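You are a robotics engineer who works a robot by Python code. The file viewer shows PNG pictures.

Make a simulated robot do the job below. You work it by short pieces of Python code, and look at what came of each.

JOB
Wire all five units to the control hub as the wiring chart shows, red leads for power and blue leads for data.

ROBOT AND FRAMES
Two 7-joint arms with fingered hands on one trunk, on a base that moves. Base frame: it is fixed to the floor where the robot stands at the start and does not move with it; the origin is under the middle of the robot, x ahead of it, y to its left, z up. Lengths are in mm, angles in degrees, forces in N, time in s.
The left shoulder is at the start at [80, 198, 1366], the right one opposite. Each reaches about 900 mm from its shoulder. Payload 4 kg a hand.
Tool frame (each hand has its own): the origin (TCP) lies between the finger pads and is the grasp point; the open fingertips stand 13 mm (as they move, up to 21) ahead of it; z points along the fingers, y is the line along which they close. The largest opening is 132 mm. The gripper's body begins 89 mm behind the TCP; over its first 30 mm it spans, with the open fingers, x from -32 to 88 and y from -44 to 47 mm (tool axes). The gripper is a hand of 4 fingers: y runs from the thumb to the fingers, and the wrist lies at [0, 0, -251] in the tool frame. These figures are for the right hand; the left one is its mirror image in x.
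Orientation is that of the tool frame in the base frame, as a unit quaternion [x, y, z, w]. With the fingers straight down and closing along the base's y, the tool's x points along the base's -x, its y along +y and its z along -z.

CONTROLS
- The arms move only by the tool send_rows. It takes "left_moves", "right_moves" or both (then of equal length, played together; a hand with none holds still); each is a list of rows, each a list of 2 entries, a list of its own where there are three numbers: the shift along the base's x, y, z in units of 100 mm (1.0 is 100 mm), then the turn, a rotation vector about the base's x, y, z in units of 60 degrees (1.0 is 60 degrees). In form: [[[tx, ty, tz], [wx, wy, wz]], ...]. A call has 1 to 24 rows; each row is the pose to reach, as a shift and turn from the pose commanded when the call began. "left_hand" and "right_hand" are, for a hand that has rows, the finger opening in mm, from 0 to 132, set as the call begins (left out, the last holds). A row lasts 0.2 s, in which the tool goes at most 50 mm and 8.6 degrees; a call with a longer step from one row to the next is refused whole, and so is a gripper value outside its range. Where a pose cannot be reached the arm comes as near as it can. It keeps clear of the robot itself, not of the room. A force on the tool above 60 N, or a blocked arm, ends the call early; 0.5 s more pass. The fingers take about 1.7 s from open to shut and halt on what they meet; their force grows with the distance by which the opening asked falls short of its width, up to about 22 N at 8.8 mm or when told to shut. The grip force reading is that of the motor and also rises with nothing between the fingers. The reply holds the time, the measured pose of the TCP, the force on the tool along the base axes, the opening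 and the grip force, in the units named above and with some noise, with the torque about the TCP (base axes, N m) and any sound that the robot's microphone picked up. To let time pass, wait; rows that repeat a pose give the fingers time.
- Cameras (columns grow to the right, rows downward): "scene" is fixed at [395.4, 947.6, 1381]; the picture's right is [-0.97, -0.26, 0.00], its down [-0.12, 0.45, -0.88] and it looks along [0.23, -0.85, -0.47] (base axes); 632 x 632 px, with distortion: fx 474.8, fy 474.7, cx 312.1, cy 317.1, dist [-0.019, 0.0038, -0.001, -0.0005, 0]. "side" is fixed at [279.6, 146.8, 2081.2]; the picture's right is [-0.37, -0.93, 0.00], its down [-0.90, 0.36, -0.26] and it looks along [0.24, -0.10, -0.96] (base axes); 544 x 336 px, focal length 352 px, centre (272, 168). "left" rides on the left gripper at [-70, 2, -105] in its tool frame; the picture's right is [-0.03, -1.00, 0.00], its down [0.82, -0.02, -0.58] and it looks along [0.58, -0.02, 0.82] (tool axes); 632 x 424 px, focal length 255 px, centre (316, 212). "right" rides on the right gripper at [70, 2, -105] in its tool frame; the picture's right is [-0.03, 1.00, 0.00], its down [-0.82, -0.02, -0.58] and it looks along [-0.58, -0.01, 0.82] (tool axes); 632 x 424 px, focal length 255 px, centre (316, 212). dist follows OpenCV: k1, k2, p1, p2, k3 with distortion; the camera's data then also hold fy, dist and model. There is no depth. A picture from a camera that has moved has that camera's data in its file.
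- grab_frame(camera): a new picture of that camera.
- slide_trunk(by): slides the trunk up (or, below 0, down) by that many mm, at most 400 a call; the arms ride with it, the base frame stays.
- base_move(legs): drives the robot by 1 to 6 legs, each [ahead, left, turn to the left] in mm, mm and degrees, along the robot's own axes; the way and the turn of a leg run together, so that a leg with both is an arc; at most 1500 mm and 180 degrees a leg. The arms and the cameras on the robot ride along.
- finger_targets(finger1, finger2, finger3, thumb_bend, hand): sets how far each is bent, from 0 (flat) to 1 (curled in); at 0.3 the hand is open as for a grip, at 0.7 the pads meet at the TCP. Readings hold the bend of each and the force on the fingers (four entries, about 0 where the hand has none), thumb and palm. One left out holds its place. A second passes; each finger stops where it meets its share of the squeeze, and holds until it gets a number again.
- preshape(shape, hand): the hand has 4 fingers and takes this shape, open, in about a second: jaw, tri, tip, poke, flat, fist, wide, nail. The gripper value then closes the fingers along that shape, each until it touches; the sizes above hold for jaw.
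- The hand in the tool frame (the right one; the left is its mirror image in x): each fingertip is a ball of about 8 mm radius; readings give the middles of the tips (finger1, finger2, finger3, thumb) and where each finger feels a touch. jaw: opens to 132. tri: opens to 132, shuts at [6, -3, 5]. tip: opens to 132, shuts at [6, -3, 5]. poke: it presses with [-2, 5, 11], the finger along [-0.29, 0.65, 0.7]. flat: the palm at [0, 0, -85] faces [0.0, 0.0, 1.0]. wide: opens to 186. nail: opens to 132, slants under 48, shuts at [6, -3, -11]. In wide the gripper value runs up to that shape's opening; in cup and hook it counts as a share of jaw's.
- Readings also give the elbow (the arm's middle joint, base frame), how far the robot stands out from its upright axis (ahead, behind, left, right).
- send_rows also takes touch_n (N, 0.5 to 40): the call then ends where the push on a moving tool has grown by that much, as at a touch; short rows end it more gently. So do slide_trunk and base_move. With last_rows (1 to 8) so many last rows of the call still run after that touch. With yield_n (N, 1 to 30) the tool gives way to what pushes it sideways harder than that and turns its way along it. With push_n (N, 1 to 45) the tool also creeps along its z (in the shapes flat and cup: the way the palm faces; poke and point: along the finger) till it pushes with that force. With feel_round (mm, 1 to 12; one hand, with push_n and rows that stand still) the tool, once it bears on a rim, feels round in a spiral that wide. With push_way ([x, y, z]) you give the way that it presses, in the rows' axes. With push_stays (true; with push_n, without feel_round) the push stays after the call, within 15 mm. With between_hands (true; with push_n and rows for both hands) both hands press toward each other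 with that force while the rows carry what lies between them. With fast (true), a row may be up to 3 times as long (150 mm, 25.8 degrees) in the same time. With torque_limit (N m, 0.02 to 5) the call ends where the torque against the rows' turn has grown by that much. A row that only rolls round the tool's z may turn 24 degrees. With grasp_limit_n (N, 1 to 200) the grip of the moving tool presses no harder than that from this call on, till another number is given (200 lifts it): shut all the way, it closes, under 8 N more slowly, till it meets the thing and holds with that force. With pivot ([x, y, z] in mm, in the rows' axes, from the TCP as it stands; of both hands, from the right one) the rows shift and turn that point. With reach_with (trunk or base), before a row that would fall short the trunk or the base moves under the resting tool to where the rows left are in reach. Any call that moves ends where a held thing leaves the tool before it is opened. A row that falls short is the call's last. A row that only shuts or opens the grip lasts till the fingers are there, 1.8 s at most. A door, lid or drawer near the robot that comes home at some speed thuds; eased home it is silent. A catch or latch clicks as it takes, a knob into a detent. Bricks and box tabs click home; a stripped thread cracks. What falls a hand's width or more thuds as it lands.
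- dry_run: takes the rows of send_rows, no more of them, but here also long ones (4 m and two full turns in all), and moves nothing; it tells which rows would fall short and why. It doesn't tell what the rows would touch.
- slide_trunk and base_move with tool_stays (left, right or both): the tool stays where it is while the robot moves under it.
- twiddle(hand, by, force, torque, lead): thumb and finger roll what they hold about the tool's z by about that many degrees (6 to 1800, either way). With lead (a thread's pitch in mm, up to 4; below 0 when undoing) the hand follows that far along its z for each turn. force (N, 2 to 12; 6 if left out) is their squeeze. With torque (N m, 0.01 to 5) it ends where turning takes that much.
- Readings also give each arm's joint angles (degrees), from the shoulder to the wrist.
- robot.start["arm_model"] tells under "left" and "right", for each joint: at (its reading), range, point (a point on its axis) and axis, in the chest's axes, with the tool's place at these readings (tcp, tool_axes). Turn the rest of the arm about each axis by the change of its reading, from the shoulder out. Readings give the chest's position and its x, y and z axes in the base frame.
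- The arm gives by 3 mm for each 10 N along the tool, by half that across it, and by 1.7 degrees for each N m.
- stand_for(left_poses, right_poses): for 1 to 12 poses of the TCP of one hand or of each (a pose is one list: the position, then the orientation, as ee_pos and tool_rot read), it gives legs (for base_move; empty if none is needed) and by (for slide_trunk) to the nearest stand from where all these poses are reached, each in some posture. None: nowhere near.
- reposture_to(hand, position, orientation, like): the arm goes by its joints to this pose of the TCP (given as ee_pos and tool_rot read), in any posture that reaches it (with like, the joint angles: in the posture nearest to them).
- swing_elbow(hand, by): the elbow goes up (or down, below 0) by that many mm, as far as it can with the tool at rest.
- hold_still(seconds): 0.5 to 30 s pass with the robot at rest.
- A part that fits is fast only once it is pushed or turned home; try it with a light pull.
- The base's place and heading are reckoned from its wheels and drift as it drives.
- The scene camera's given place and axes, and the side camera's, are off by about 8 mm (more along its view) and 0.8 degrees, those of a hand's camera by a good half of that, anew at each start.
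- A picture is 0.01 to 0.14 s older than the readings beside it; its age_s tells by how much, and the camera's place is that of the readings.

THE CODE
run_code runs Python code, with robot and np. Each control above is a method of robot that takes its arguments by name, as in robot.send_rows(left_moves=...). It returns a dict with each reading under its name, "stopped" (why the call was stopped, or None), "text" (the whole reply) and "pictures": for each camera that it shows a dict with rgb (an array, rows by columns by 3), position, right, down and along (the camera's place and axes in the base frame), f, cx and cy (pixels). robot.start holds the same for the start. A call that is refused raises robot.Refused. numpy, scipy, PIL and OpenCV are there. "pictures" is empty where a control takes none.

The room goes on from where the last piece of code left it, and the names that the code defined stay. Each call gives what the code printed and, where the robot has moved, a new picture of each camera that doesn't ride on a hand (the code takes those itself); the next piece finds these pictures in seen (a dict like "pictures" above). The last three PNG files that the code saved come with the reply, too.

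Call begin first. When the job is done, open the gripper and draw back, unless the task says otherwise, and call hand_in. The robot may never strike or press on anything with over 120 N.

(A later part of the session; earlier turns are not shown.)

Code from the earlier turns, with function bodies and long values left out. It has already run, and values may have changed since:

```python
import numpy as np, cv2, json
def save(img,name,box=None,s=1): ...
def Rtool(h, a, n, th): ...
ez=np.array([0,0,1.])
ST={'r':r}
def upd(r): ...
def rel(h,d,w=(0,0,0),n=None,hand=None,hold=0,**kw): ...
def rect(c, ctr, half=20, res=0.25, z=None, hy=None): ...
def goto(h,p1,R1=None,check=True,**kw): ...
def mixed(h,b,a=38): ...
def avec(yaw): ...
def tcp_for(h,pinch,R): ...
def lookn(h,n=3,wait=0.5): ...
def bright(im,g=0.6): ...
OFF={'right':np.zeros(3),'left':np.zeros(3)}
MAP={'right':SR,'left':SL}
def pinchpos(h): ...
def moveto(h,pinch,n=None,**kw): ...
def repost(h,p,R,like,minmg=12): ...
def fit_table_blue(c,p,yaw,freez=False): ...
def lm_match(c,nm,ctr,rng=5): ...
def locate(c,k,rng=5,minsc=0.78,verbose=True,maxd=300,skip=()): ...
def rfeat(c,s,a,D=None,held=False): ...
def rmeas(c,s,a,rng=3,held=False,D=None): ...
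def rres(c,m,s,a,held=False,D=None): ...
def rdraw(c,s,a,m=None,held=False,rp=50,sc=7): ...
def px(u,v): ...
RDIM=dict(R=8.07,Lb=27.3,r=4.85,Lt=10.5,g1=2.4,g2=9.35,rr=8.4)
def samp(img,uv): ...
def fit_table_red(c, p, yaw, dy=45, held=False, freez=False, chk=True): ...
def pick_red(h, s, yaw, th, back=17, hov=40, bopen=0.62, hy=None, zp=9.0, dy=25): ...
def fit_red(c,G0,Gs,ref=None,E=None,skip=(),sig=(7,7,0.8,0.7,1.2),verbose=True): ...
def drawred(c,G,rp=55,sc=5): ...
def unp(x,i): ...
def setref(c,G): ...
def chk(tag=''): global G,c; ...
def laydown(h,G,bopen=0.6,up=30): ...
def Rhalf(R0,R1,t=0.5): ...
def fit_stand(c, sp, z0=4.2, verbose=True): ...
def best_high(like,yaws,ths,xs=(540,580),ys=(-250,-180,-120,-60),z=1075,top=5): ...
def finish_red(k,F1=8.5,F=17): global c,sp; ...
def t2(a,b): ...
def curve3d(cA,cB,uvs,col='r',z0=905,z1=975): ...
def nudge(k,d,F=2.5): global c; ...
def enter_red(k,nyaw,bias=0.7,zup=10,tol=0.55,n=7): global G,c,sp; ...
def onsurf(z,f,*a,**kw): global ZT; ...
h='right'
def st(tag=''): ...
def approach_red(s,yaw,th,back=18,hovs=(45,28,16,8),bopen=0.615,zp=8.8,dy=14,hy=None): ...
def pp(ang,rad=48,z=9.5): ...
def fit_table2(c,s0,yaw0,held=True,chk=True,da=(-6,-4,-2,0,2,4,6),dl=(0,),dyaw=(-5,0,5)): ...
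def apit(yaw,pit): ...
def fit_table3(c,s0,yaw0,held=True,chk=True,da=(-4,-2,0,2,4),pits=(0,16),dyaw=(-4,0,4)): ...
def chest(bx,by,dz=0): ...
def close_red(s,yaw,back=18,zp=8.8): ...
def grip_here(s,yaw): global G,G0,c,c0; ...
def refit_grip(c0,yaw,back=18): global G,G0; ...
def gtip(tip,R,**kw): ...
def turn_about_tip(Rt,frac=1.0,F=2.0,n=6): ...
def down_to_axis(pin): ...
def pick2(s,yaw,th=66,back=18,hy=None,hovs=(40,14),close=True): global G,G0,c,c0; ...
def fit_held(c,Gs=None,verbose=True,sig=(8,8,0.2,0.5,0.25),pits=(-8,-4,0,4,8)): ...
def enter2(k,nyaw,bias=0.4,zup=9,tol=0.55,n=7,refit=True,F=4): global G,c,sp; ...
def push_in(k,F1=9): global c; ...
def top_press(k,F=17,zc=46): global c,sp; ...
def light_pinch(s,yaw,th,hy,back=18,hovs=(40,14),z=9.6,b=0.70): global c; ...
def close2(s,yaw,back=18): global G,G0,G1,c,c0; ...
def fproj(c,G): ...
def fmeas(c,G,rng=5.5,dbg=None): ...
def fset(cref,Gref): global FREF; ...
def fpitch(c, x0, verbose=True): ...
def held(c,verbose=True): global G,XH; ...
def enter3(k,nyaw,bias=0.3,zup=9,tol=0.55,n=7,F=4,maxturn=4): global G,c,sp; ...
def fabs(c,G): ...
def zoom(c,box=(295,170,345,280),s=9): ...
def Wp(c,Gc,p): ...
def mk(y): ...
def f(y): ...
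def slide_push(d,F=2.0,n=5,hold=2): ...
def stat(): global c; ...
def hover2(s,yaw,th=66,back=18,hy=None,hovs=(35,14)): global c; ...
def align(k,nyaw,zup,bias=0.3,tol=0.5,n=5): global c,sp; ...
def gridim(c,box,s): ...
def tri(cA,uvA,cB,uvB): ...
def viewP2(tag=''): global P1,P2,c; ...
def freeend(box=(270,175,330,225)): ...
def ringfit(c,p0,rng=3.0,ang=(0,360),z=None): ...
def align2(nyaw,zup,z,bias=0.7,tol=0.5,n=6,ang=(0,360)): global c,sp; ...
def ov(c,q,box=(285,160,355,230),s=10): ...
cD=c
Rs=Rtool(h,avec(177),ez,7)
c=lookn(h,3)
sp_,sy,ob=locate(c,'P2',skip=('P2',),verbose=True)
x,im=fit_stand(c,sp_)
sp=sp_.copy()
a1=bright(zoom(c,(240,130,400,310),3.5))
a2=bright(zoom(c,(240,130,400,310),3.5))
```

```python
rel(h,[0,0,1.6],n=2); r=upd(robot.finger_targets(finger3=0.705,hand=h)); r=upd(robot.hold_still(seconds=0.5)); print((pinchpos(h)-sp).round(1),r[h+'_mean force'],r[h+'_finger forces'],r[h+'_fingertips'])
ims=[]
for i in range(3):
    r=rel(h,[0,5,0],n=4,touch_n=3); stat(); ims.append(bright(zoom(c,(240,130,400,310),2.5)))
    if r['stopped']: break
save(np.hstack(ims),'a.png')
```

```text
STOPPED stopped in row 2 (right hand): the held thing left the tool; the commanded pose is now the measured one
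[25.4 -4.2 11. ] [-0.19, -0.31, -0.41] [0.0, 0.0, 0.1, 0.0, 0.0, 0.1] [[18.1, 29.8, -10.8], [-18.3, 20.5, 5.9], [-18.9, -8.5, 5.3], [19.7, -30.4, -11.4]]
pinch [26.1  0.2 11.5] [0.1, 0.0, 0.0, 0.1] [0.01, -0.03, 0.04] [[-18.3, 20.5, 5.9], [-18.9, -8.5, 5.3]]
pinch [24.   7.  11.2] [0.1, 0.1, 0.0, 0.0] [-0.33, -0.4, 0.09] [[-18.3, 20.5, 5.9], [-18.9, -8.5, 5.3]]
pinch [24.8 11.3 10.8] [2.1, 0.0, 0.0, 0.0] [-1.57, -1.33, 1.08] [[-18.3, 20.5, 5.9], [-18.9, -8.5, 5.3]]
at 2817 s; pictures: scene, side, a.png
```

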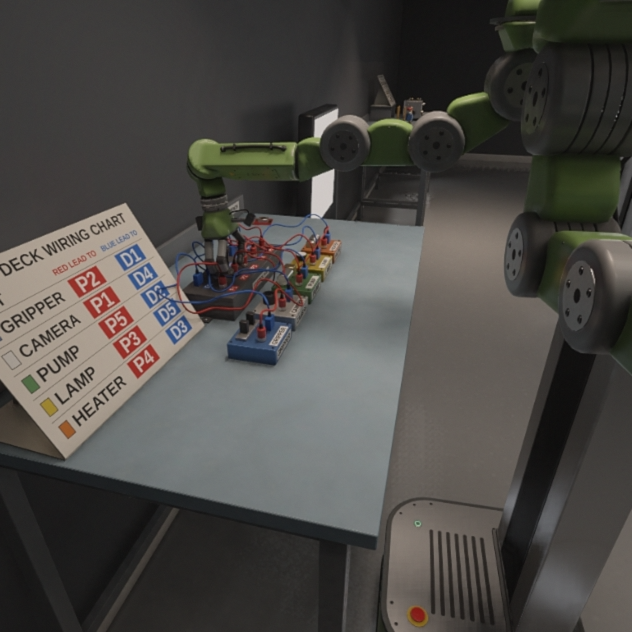

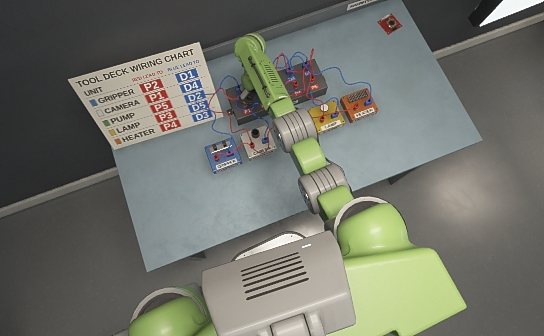

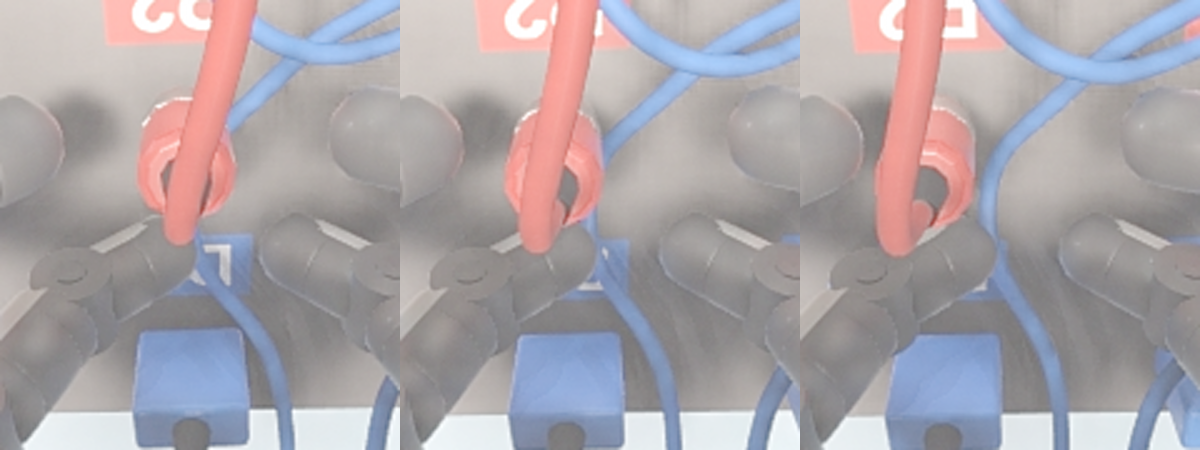

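```python
c0=c; ims=[bright(zoom(c,(250,130,370,270),3.3))]
for i in range(2):
    r=rel(h,[0,-4,0],n=6,touch_n=3); stat(); ims.append(bright(zoom(c,(250,130,370,270),3.3)))
save(np.hstack(ims),'a.png'); save(bright(c0['rgb']),'b.png',s=1.6)
```

```text
pinch [24.8  8.8 11.5] [0.0, 0.0, 0.1, 0.0] [0.14, 0.3, -0.01] [[-18.3, 20.5, 5.9], [-18.9, -8.5, 5.3]]
pinch [25.8  3.4 11.4] [0.0, 0.1, 0.0, 0.0] [-0.4, 0.16, -0.05] [[-18.3, 20.5, 5.9], [-18.9, -8.5, 5.3]]
at 2821 s; pictures: scene, side, a.png, b.png
```

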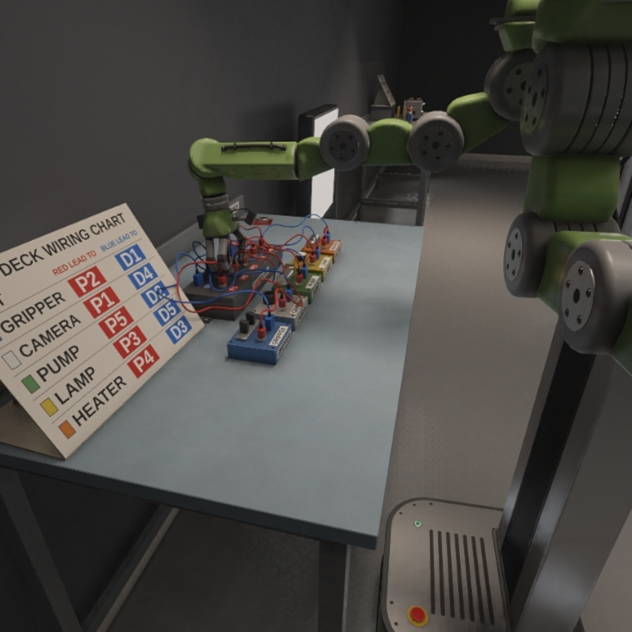

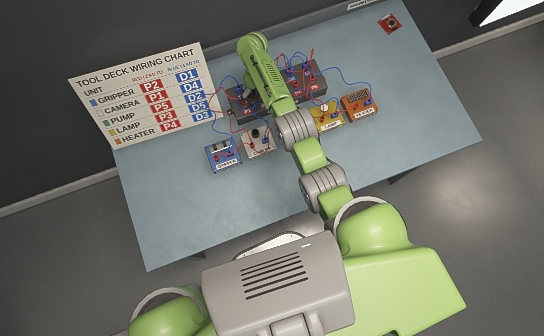

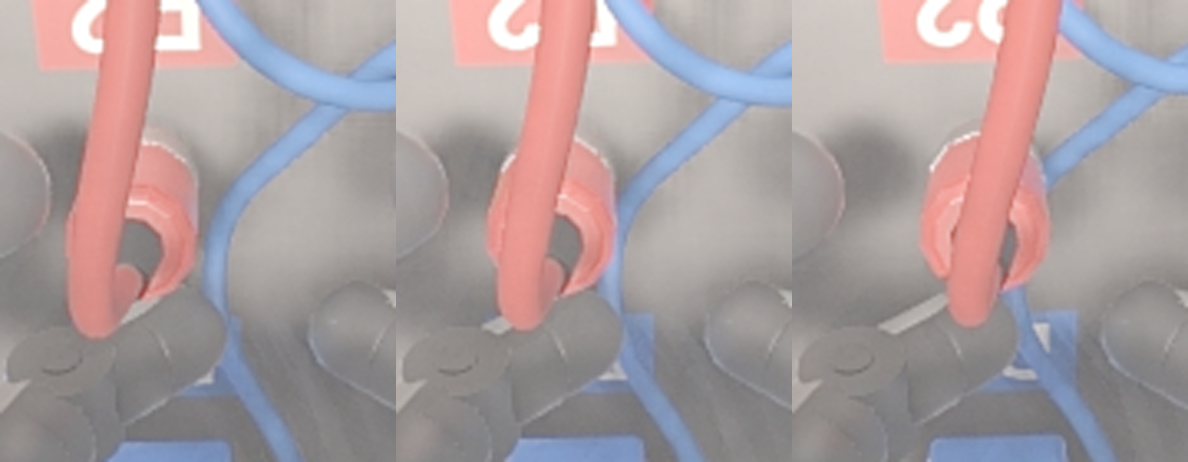

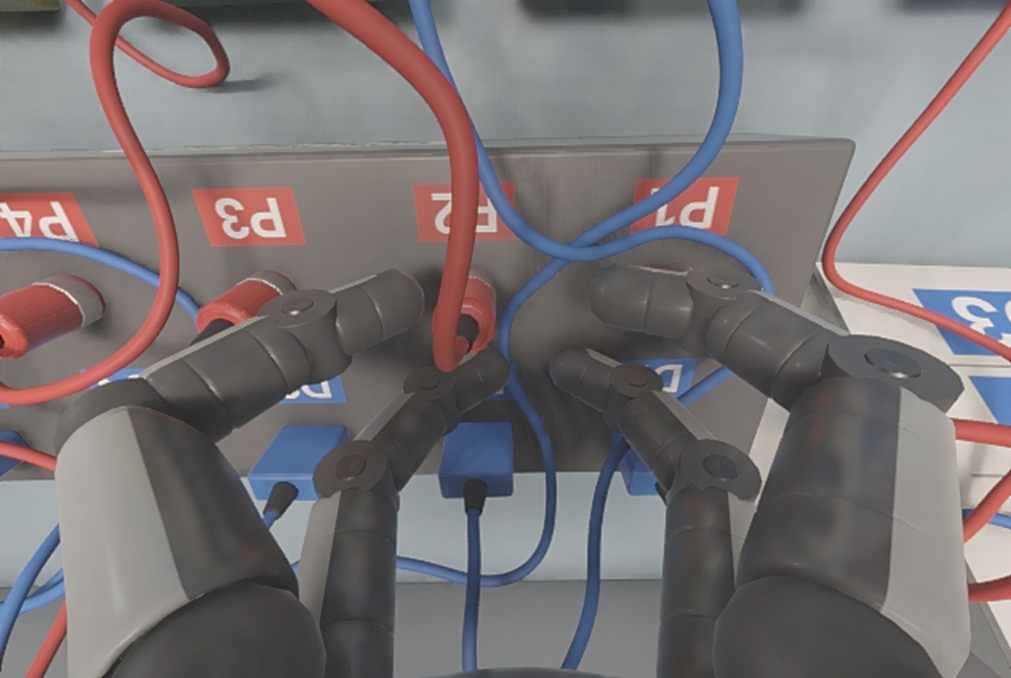

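```python
def plan_im(c,sp_,z=2,half=36,res=0.12):
    im,X,Y=rect(c,sp_+[6,0,z],half,res,hy=half); im=bright(im).copy()
    ctr=(int(half/res),int((half+6)/res))
    for rr,col in [(4.5,(255,255,0)),(8,(0,255,0)),(10,(0,255,255))]: cv2.circle(im,ctr,int(rr/res),col,1)
    return im
sp_,sy,ob=locate(c,'P2',skip=('P2',),verbose=True); x,im=fit_stand(c,sp_)
sp0,sy,ob=locate(c0,'P2',skip=('P2',),verbose=True); x0,im=fit_stand(c0,sp0)
save(np.hstack([plan_im(c0,np.r_[x0[:2],sp0[2]]),plan_im(c,np.r_[x[:2],sp_[2]])]),'a.png')
```

```text
sock P2 off [ -3.01 -40.04  -0.42  -3.28] LP3:0.93 res 0.0
  standing [-2.5  0.4  7.3] res [-0.6 -0.1  0.   1.6 -0.1  1.3  0.1  0.1  0.1 -0.   0. ]
sock P2 off [ -3.77 -40.16  -0.46  -3.32] LP3:0.93 res 0.1
  standing [-3.4  0.3  9. ] res [-0.1  0.4  0.1  2.2 -0.3 -0.1  0.1 -1.  -0.8  0.1 -0.1]
at 2821 s; pictures: a.png
```

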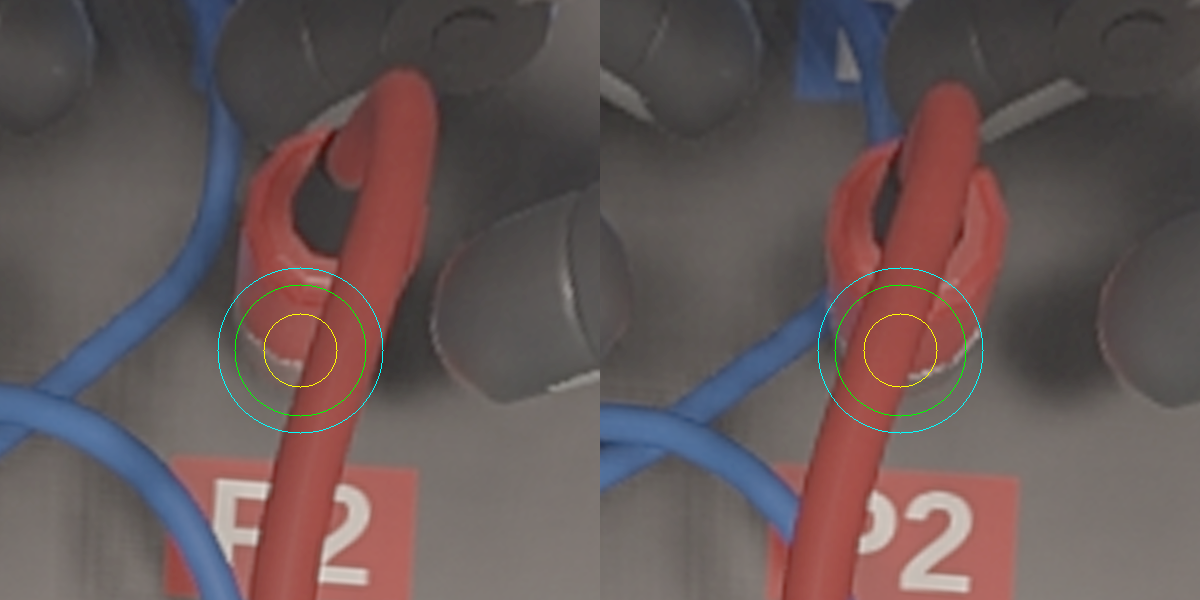

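```python
for nm in ['RD','D0','RP','PL']:
    if nm in globals(): print(nm,globals()[nm])
r=rel(h,[0,-6,0],n=6,touch_n=3); stat(); cE=c
sp_,sy,ob=locate(c,'P2',skip=('P2',),verbose=True)
save(np.hstack([plan_im(cE,sp_),plan_im(cD,sp+[-0.9,0.8,0])]),'a.png')
```

```text
RD {'right': array([[-1., -0.,  0.],
       [-0.,  1.,  0.],
       [-0.,  0., -1.]]), 'left': array([[ 1.,  0.,  0.],
       [ 0., -1.,  0.],
       [ 0.,  0., -1.]])}
pinch [24.  -2.9 10.9] [0.1, 0.0, 0.0, 0.0] [-0.02, 0.15, 0.1] [[-18.3, 20.5, 5.9], [-18.9, -8.5, 5.3]]
sock P2 off [ -4.87 -40.69  -0.51  -3.34] LD1:0.86 LP3:0.92 res 0.1
at 2823 s; pictures: scene, side, a.png
```

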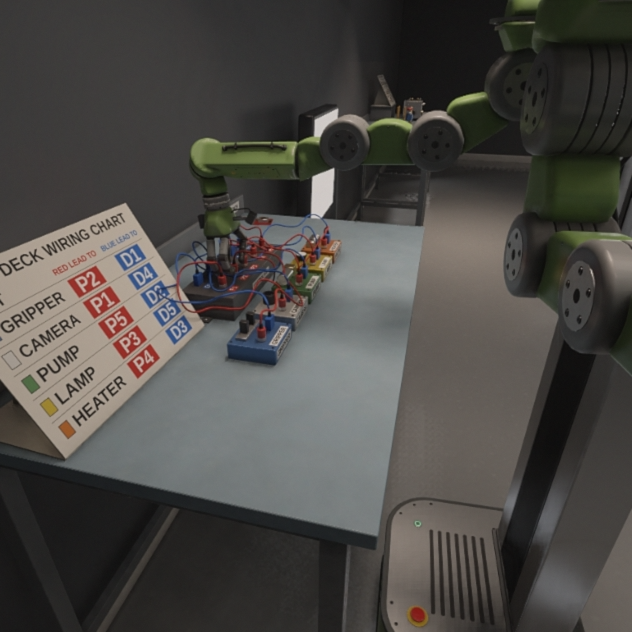

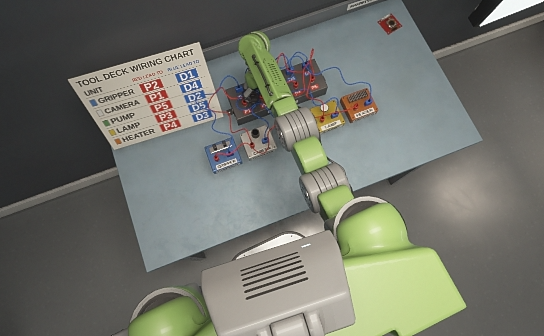

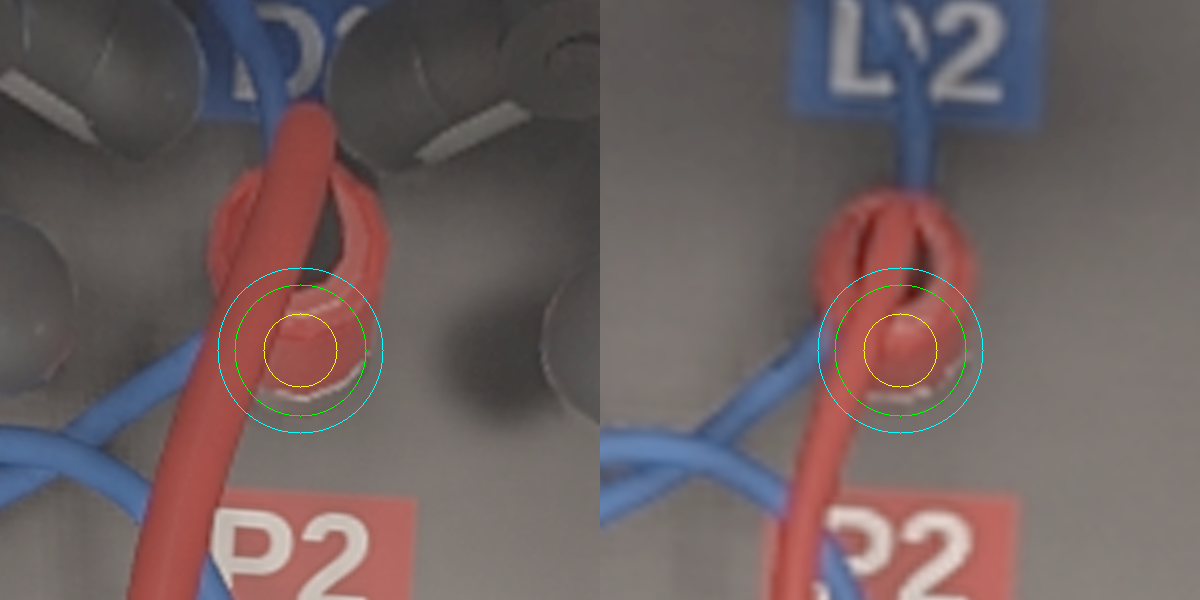

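```python
print(RDIM)
r=rel(h,[-4,0,0],n=4,touch_n=2); stat()
ims=[]
for d in [10,4,3,3,3]:
    r=rel(h,[0,d,0],n=max(3,d),touch_n=2); stat(); r=ST['r']; ims.append(bright(zoom(c,(240,130,400,310),2)))
    if max(r[h+'_finger forces'])>0.8: print(r[h+'_finger forces'],{k_:v for k_,v in r.items() if 'touch' in k_}); break
save(np.hstack(ims),'a.png'); save(bright(c['rgb']),'b.png',s=1.6)
```

```text
{'R': 8.07, 'Lb': 27.6, 'r': 4.85, 'Lt': 10.6, 'g1': 2.2, 'g2': 9.15, 'rr': 8.4}
pinch [20.8 -1.2 11.9] [0.0, 0.0, 0.0, 0.0] [0.15, 0.3, -0.15] [[-18.3, 20.5, 5.9], [-18.9, -8.5, 5.3]]
pinch [19.1  6.3 10.8] [0.0, 0.2, 0.1, 0.0] [-0.38, 0.3, 0.14] [[-18.3, 20.5, 5.9], [-18.9, -8.5, 5.3]]
pinch [21.4 11.8 10.5] [0.0, 0.1, 0.0, 0.0] [-0.16, 0.11, 0.09] [[-18.3, 20.5, 5.9], [-18.9, -8.5, 5.3]]
pinch [21.2 13.7 11.5] [0.1, 0.0, 0.1, 0.0] [-0.15, -0.25, 0.39] [[-18.3, 20.5, 5.9], [-18.9, -8.5, 5.3]]
pinch [21.1 17.3 11.5] [0.0, 0.0, 0.0, 0.0] [-0.21, -0.06, -0.01] [[-18.3, 20.5, 5.9], [-18.9, -8.5, 5.3]]
pinch [21.5 20.4 12.3] [0.0, 0.0, 0.0, 0.0] [-0.52, -0.69, 0.33] [[-18.3, 20.5, 5.9], [-18.9, -8.5, 5.3]]
at 2834 s; pictures: scene, side, a.png, b.png
```

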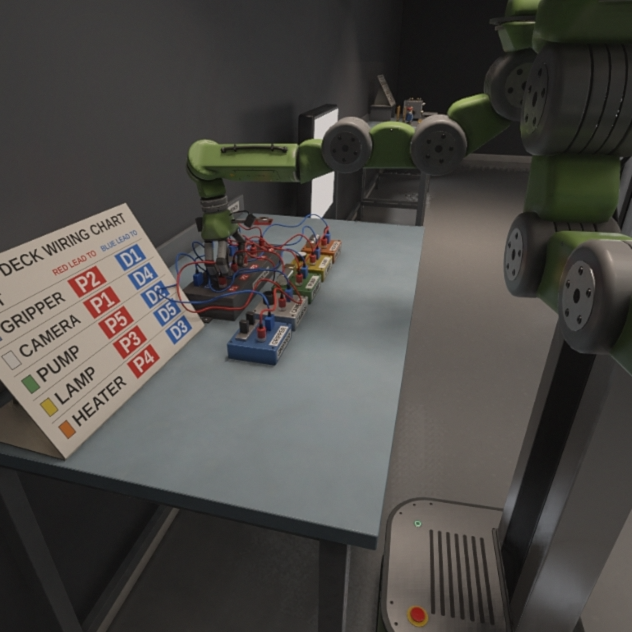

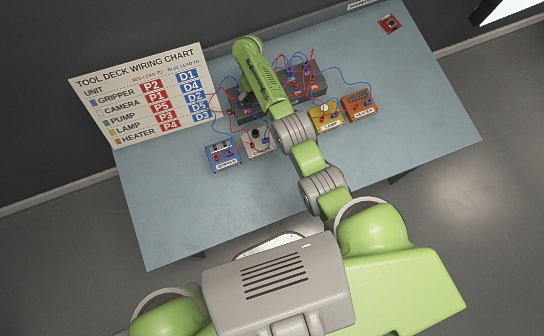

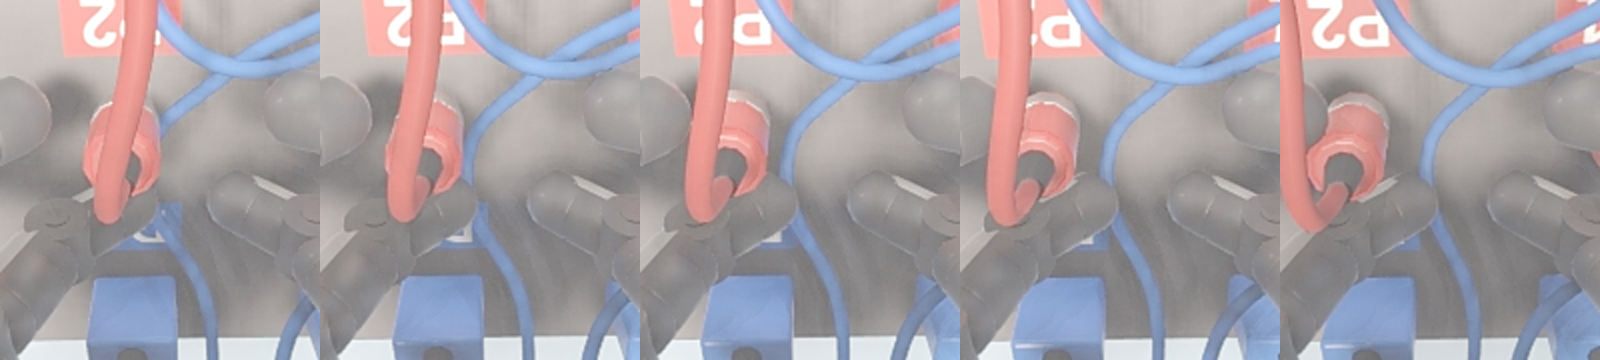

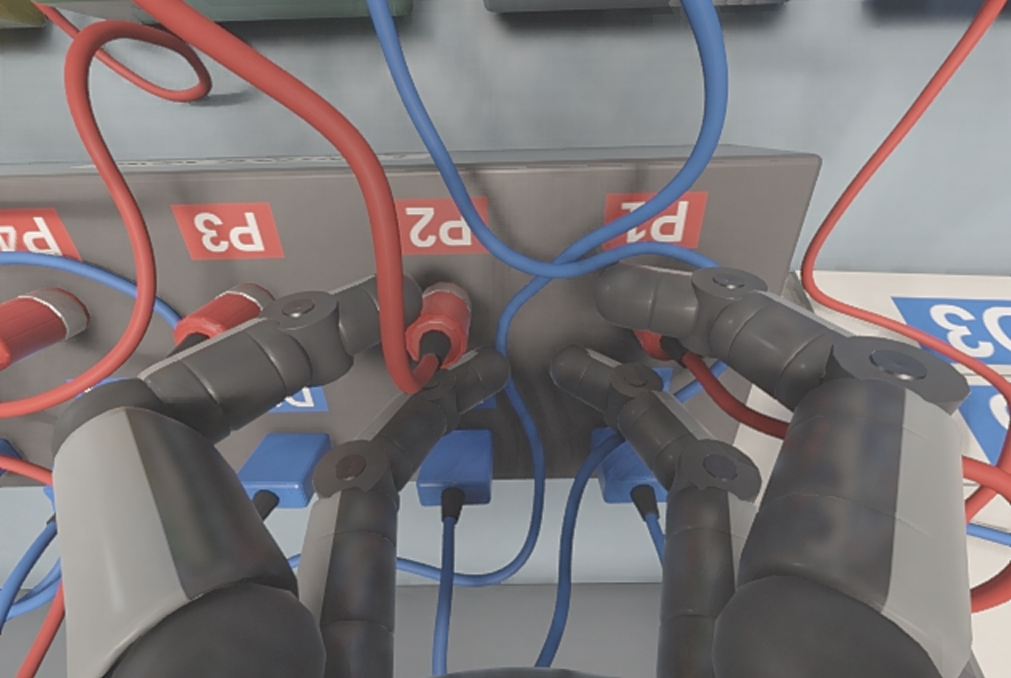

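```python
ims=[]
for d in [-7,-5,-5,-5]:
    r=rel(h,[0,d,0],n=8,touch_n=2); stat(); ims.append(bright(zoom(c,(250,130,370,270),2.8)))
    if d==-5 and len(ims)==2: cF=c
cG=c
save(np.hstack(ims),'a.png')
spF,sy,ob=locate(cF,'P2',skip=('P2',),verbose=True); spG,sy,ob=locate(cG,'P2',skip=('P2',),verbose=True)
save(np.hstack([plan_im(cF,spF),plan_im(cG,spG)]),'b.png')
```

```text
pinch [21.2 13.7 10.9] [0.1, 0.1, 0.1, 0.0] [0.09, 0.11, -0.07] [[-18.3, 20.5, 5.9], [-18.9, -8.5, 5.3]]
pinch [22.5 10.5 11.9] [0.1, 0.0, 0.0, 0.1] [0.17, 0.04, 0.09] [[-18.3, 20.5, 5.9], [-18.9, -8.5, 5.3]]
pinch [21.8  2.3 11.4] [0.1, 0.0, 0.1, 0.0] [-0.34, -0.03, 0.08] [[-18.3, 20.5, 5.9], [-18.9, -8.5, 5.3]]
pinch [21.6 -1.3 10.4] [0.1, 0.0, 0.0, 0.0] [0.0, -0.22, -0.11] [[-18.3, 20.5, 5.9], [-18.9, -8.5, 5.3]]
sock P2 off [ -2.21 -38.91  -0.64  -3.25] LP3:0.93 res 0.1
sock P2 off [ -3.9  -39.79  -0.6   -3.33] LP3:0.92 res 0.1
at 2844 s; pictures: scene, side, a.png, b.png
```

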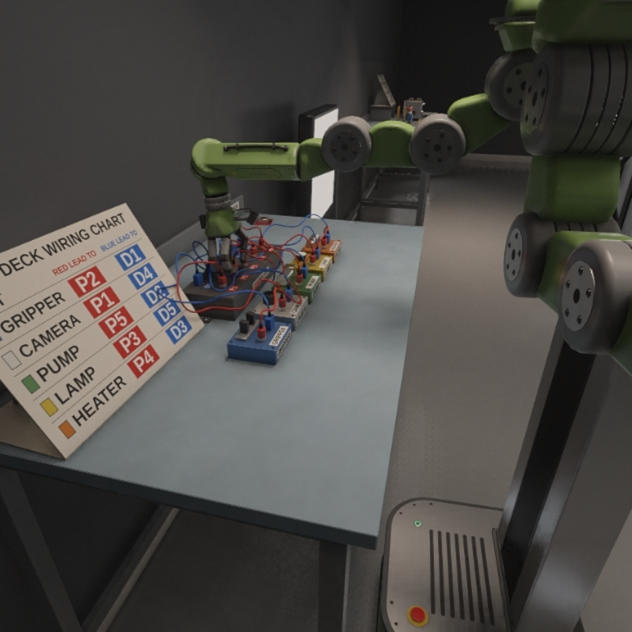

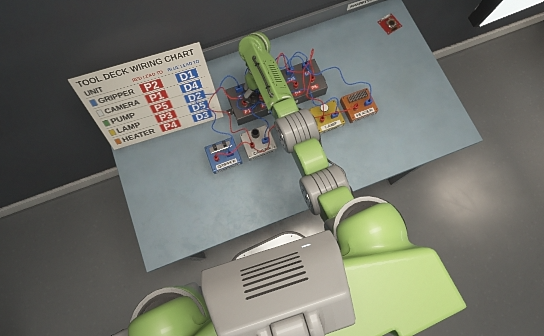

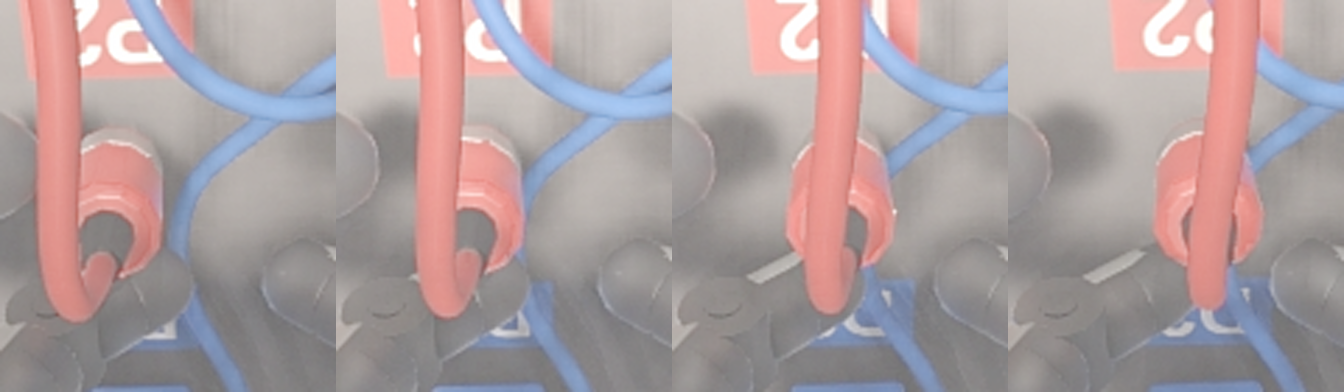

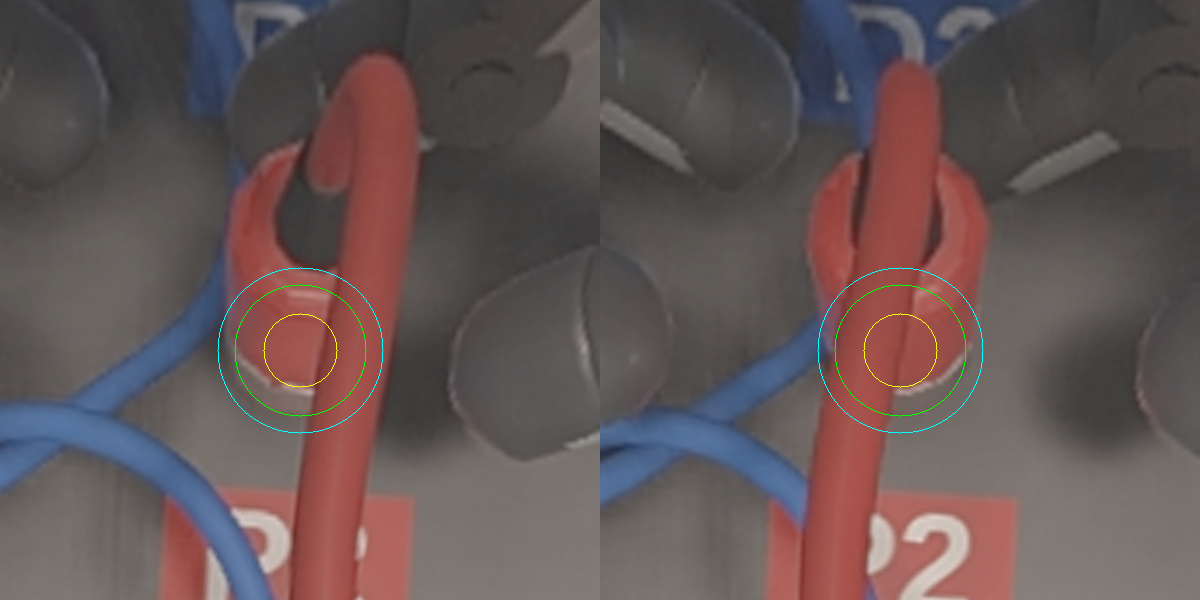

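```python
r=upd(robot.finger_targets(finger3=0.62,hand=h))
moveto(h,sp+[23,0,16],touch_n=2); moveto(h,sp+[23,0,62],touch_n=2); st(); stat(); a1=bright(zoom(c,(200,90,440,330),2.5))
Rp=Rtool(h,-ez,avec(186),65)
goto(h,tcp_for(h,sp+[2,0,62],Rp),Rp,step=8,astep=3,touch_n=2); st()
stat(); a2=bright(zoom(c,(200,90,440,330),2.5))
save(np.hstack([a1,a2]),'a.png'); save(bright(c['rgb']),'b.png',s=1.6)
sp_,sy,ob=locate(c,'P2',skip=('P2',),verbose=True); x,im=fit_stand(c,sp_); save(im,'c.png')
```

```text
[837. -67. 978.] ff [0.0, 0.0, 0.0, 0.0] F None None
pinch [22.6 -0.3 61.5] [0.0, 0.0, 0.1, 0.1] [0.0, 0.05, -0.26] [[-18.3, 20.5, 5.9], [-18.2, -20.6, 4.3]]
 [815. -71. 970.] ff [0.0, 0.0, 0.1, 0.0] F None None
pinch [ 2.5 -0.7 63.1] [0.0, 0.0, 0.0, 0.0] [0.03, -0.44, 0.0] [[-18.3, 20.5, 5.9], [-18.2, -20.6, 4.3]]
sock P2 off [ -2.75 -40.79  -0.16  -3.29] LP1:0.91 LP3:0.89 LP4:0.86 res 0.1
  standing [-1.9  1.   4.6] res [-0.8  0.3  1.6 -0.2 -0.  -0.5 -1.6  0.  -1.2  1.   0.2]
at 2852 s; pictures: scene, side, a.png, b.png, c.png
```

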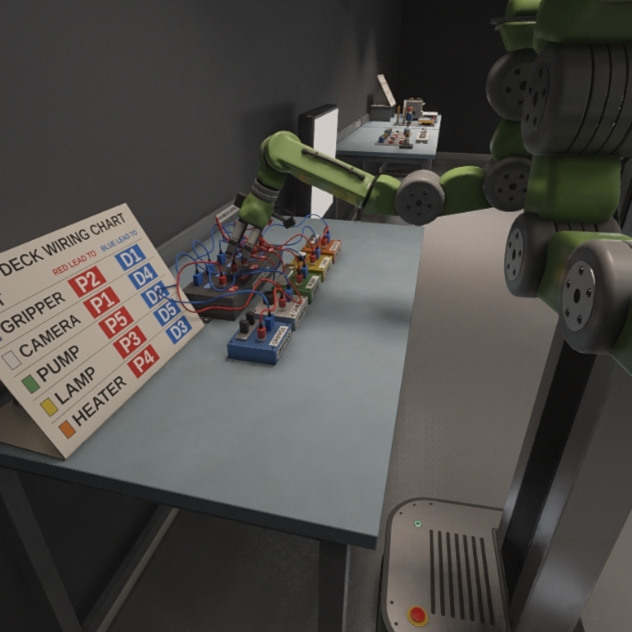

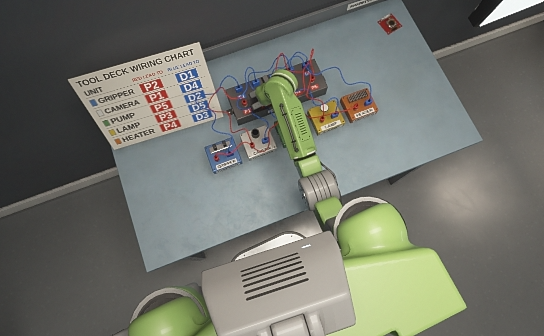

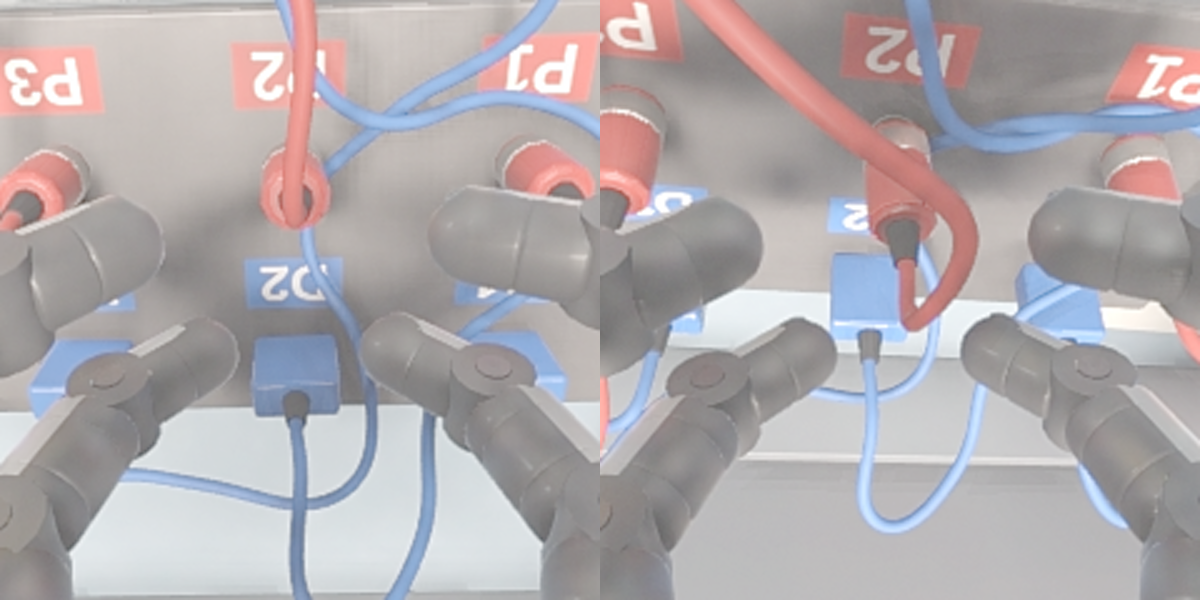

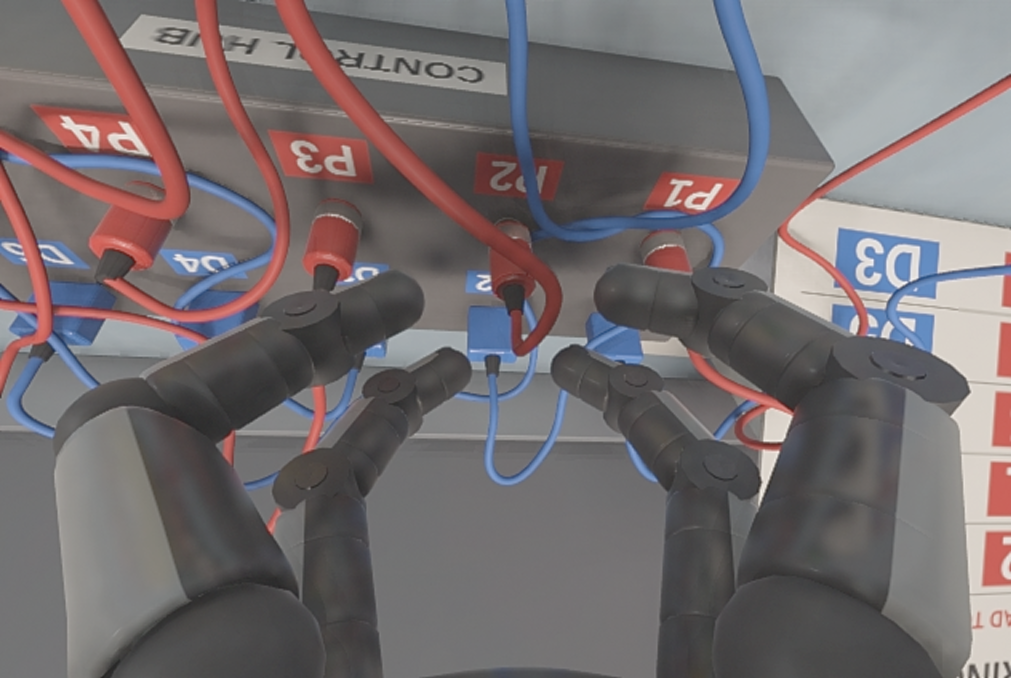

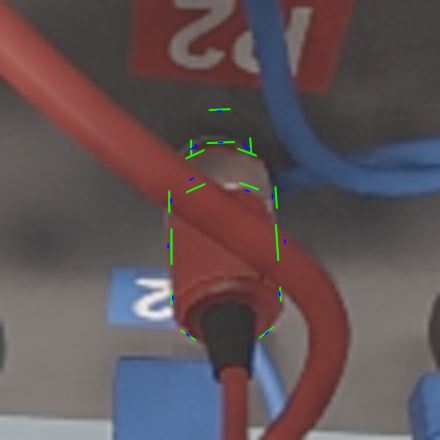

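```python
sp=sp_.copy(); OFF[h]=sp-MAP[h]['P2']
moveto(h,sp+[0,0.3,46],touch_n=2); st()
im=stat(); sp_,sy,ob=locate(c,'P2',skip=('P2',),verbose=True); x,im2=fit_stand(c,sp_); print(pinchpos(h)-np.r_[x[:2],sp[2]])
save(bright(im),'a.png'); save(im2,'b.png'); save(bright(c['rgb']),'c.png',s=1.6)
```

```text
[812. -70. 953.] ff [0.0, 0.0, 0.0, 0.0] F None None
pinch [-0.9  0.3 45.7] [0.1, 0.0, 0.0, 0.0] [-0.14, 0.19, 0.35] [[-18.3, 20.5, 5.9], [-18.2, -20.6, 4.3]]
sock P2 off [ -3.43 -40.36  -0.36  -3.23] LP1:0.90 res 0.1
  standing [-1.9  0.6  5.5] res [-0.1 -1.5 -0.2  0.6 -1.1  0.1  0.4 -0.1  0.2  1.7  0.2]
[ 1.71 -0.72 45.7 ]
at 2853 s; pictures: scene, side, a.png, b.png, c.png
```

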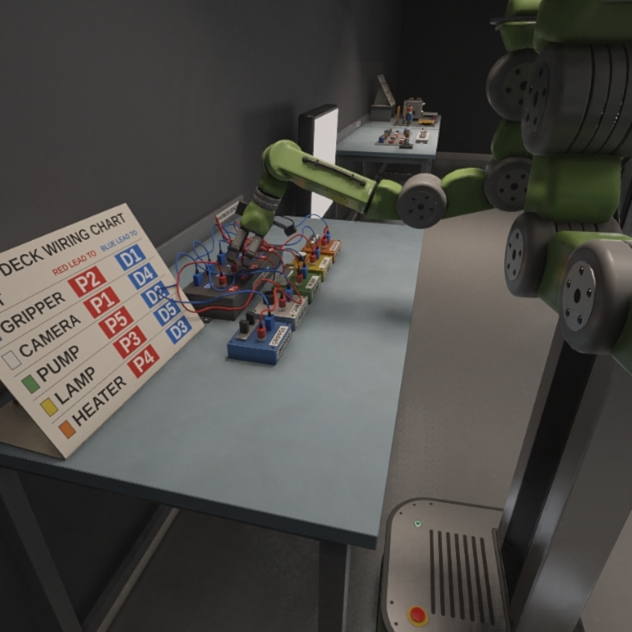

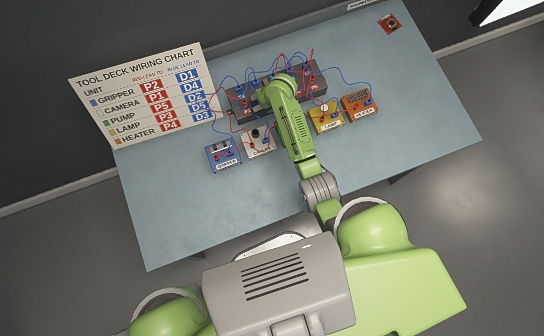

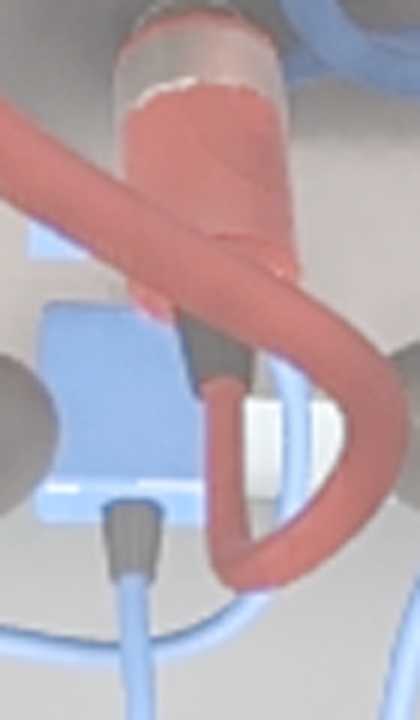

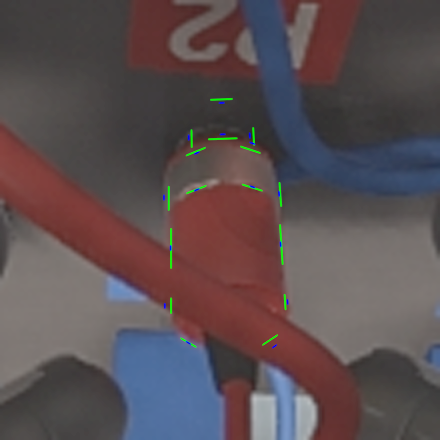

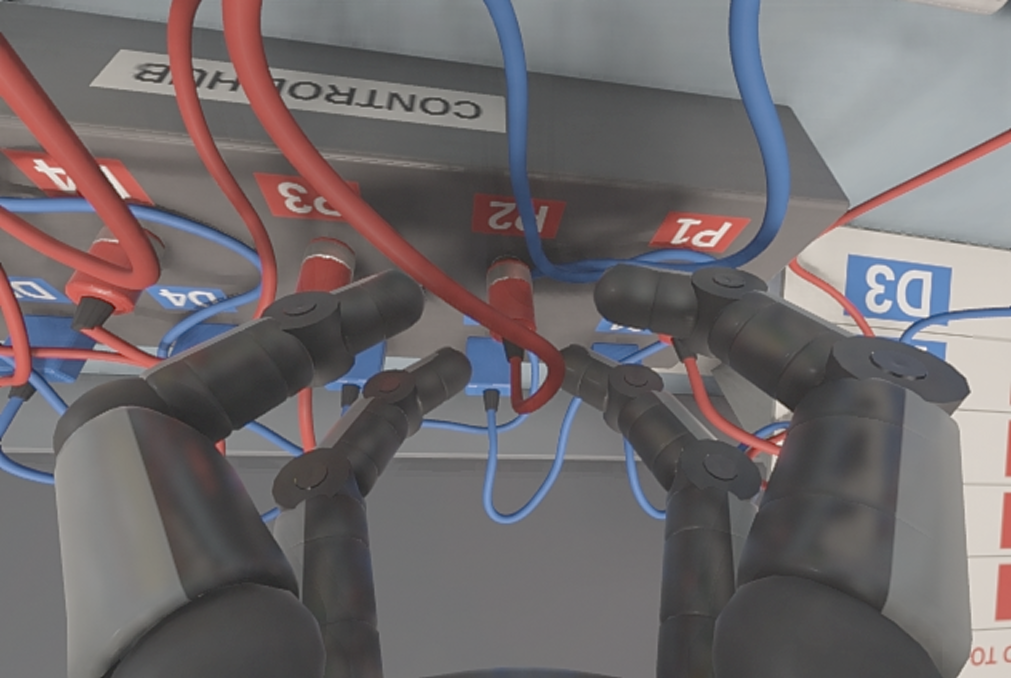

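```python
sp=sp_.copy(); OFF[h]=sp-MAP[h]['P2']
ok=top_press('P2'); im=stat(); save(bright(c['rgb']),'b.png',s=1.6)
```

```text
standing [-2.1  0.6  5.6] res [-0.3  0.1 -0.4  0.4 -1.1  0.1  0.5 -0.1  0.2  1.6 -0.1]
  stand [-2.09  0.62  5.59]
  over top [ 1.88 -0.72 45.99]
  over top [ 0.28 -0.12 45.49]
  press 5 None ['stops so far: 1']
  pinch [ 0.76  1.04 40.51]
  press 17 None ['heard: snap', 'stops so far: 1']
  pinch [ 1.11  0.34 33.57] [0.1, 6.0, 9.2, 0.0, 0.1, 0.0] [0.95, -1.07, 13.66]
  standing [-1.9  1.4  0.4] res [-0.3  0.   0.   0.5 -0.9 -0.   0.6 -1.7  0.4 -0.2 -0. ]
seated True
pinch [-2.5  1.5 37.2] [0.0, 0.0, 0.0, 0.1] [0.37, 0.12, -0.37] [[-17.4, 21.9, 5.6], [-18.5, -22.6, 5.3]]
at 2868 s; pictures: scene, side, a.png, b.png
```

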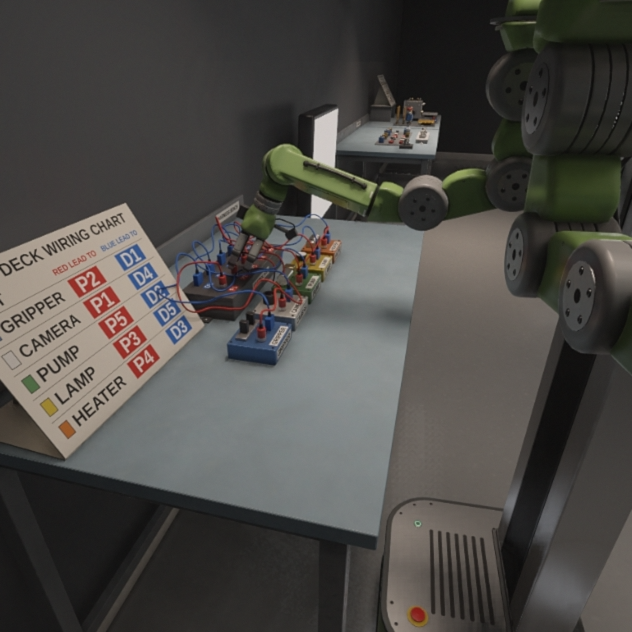

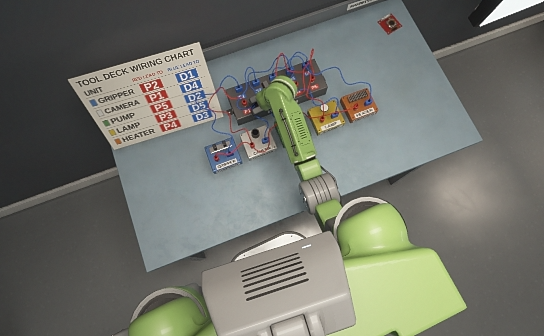

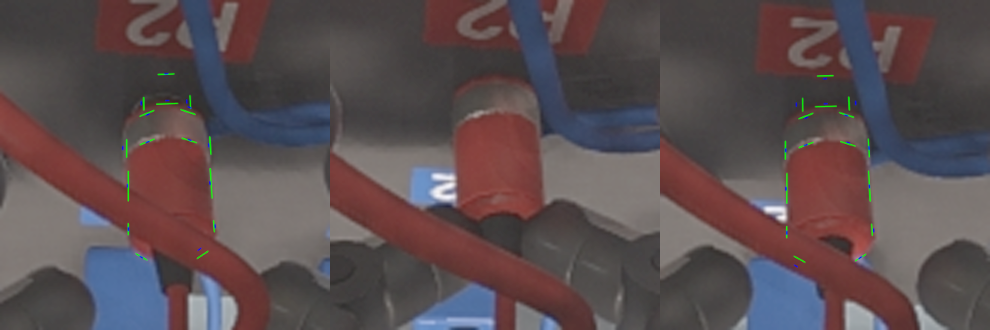

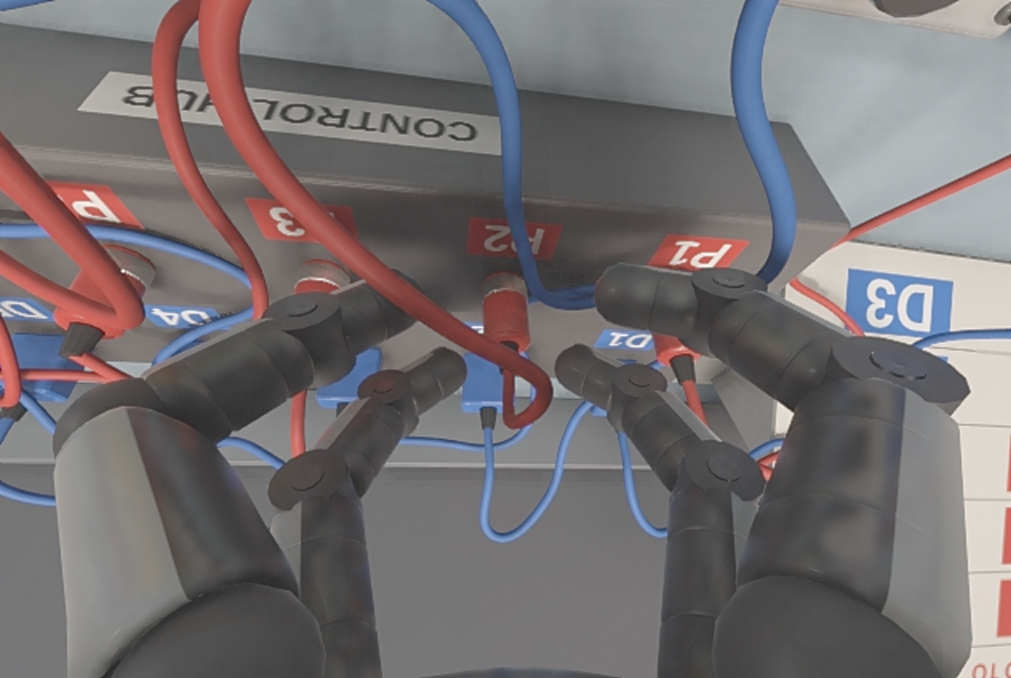

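```python
ims=[]
for d in [[0,0,16],[0,1,22],[2,2,30]]:
    r=rel(h,d,n=5,touch_n=1.5); stat(); ims.append(bright(c['rgb']))
    if r['stopped']: break
save(np.vstack(ims),'a.png',s=1.0)
```

```text
pinch [-0.9  1.7 53.2] [0.0, 0.1, 0.1, 0.1] [0.02, -0.17, -0.23] [[-17.4, 21.9, 5.6], [-18.5, -22.6, 5.3]]
pinch [-1.1  1.6 74.4] [0.1, 0.0, 0.0, 0.0] [0.2, 0.03, -0.04] [[-17.4, 21.9, 5.6], [-18.5, -22.6, 5.3]]
pinch [  0.9   3.5 104.9] [0.0, 0.0, 0.0, 0.1] [-0.06, -0.14, 0.05] [[-17.4, 21.9, 5.6], [-18.5, -22.6, 5.3]]
at 2874 s; pictures: scene, side, a.png
```

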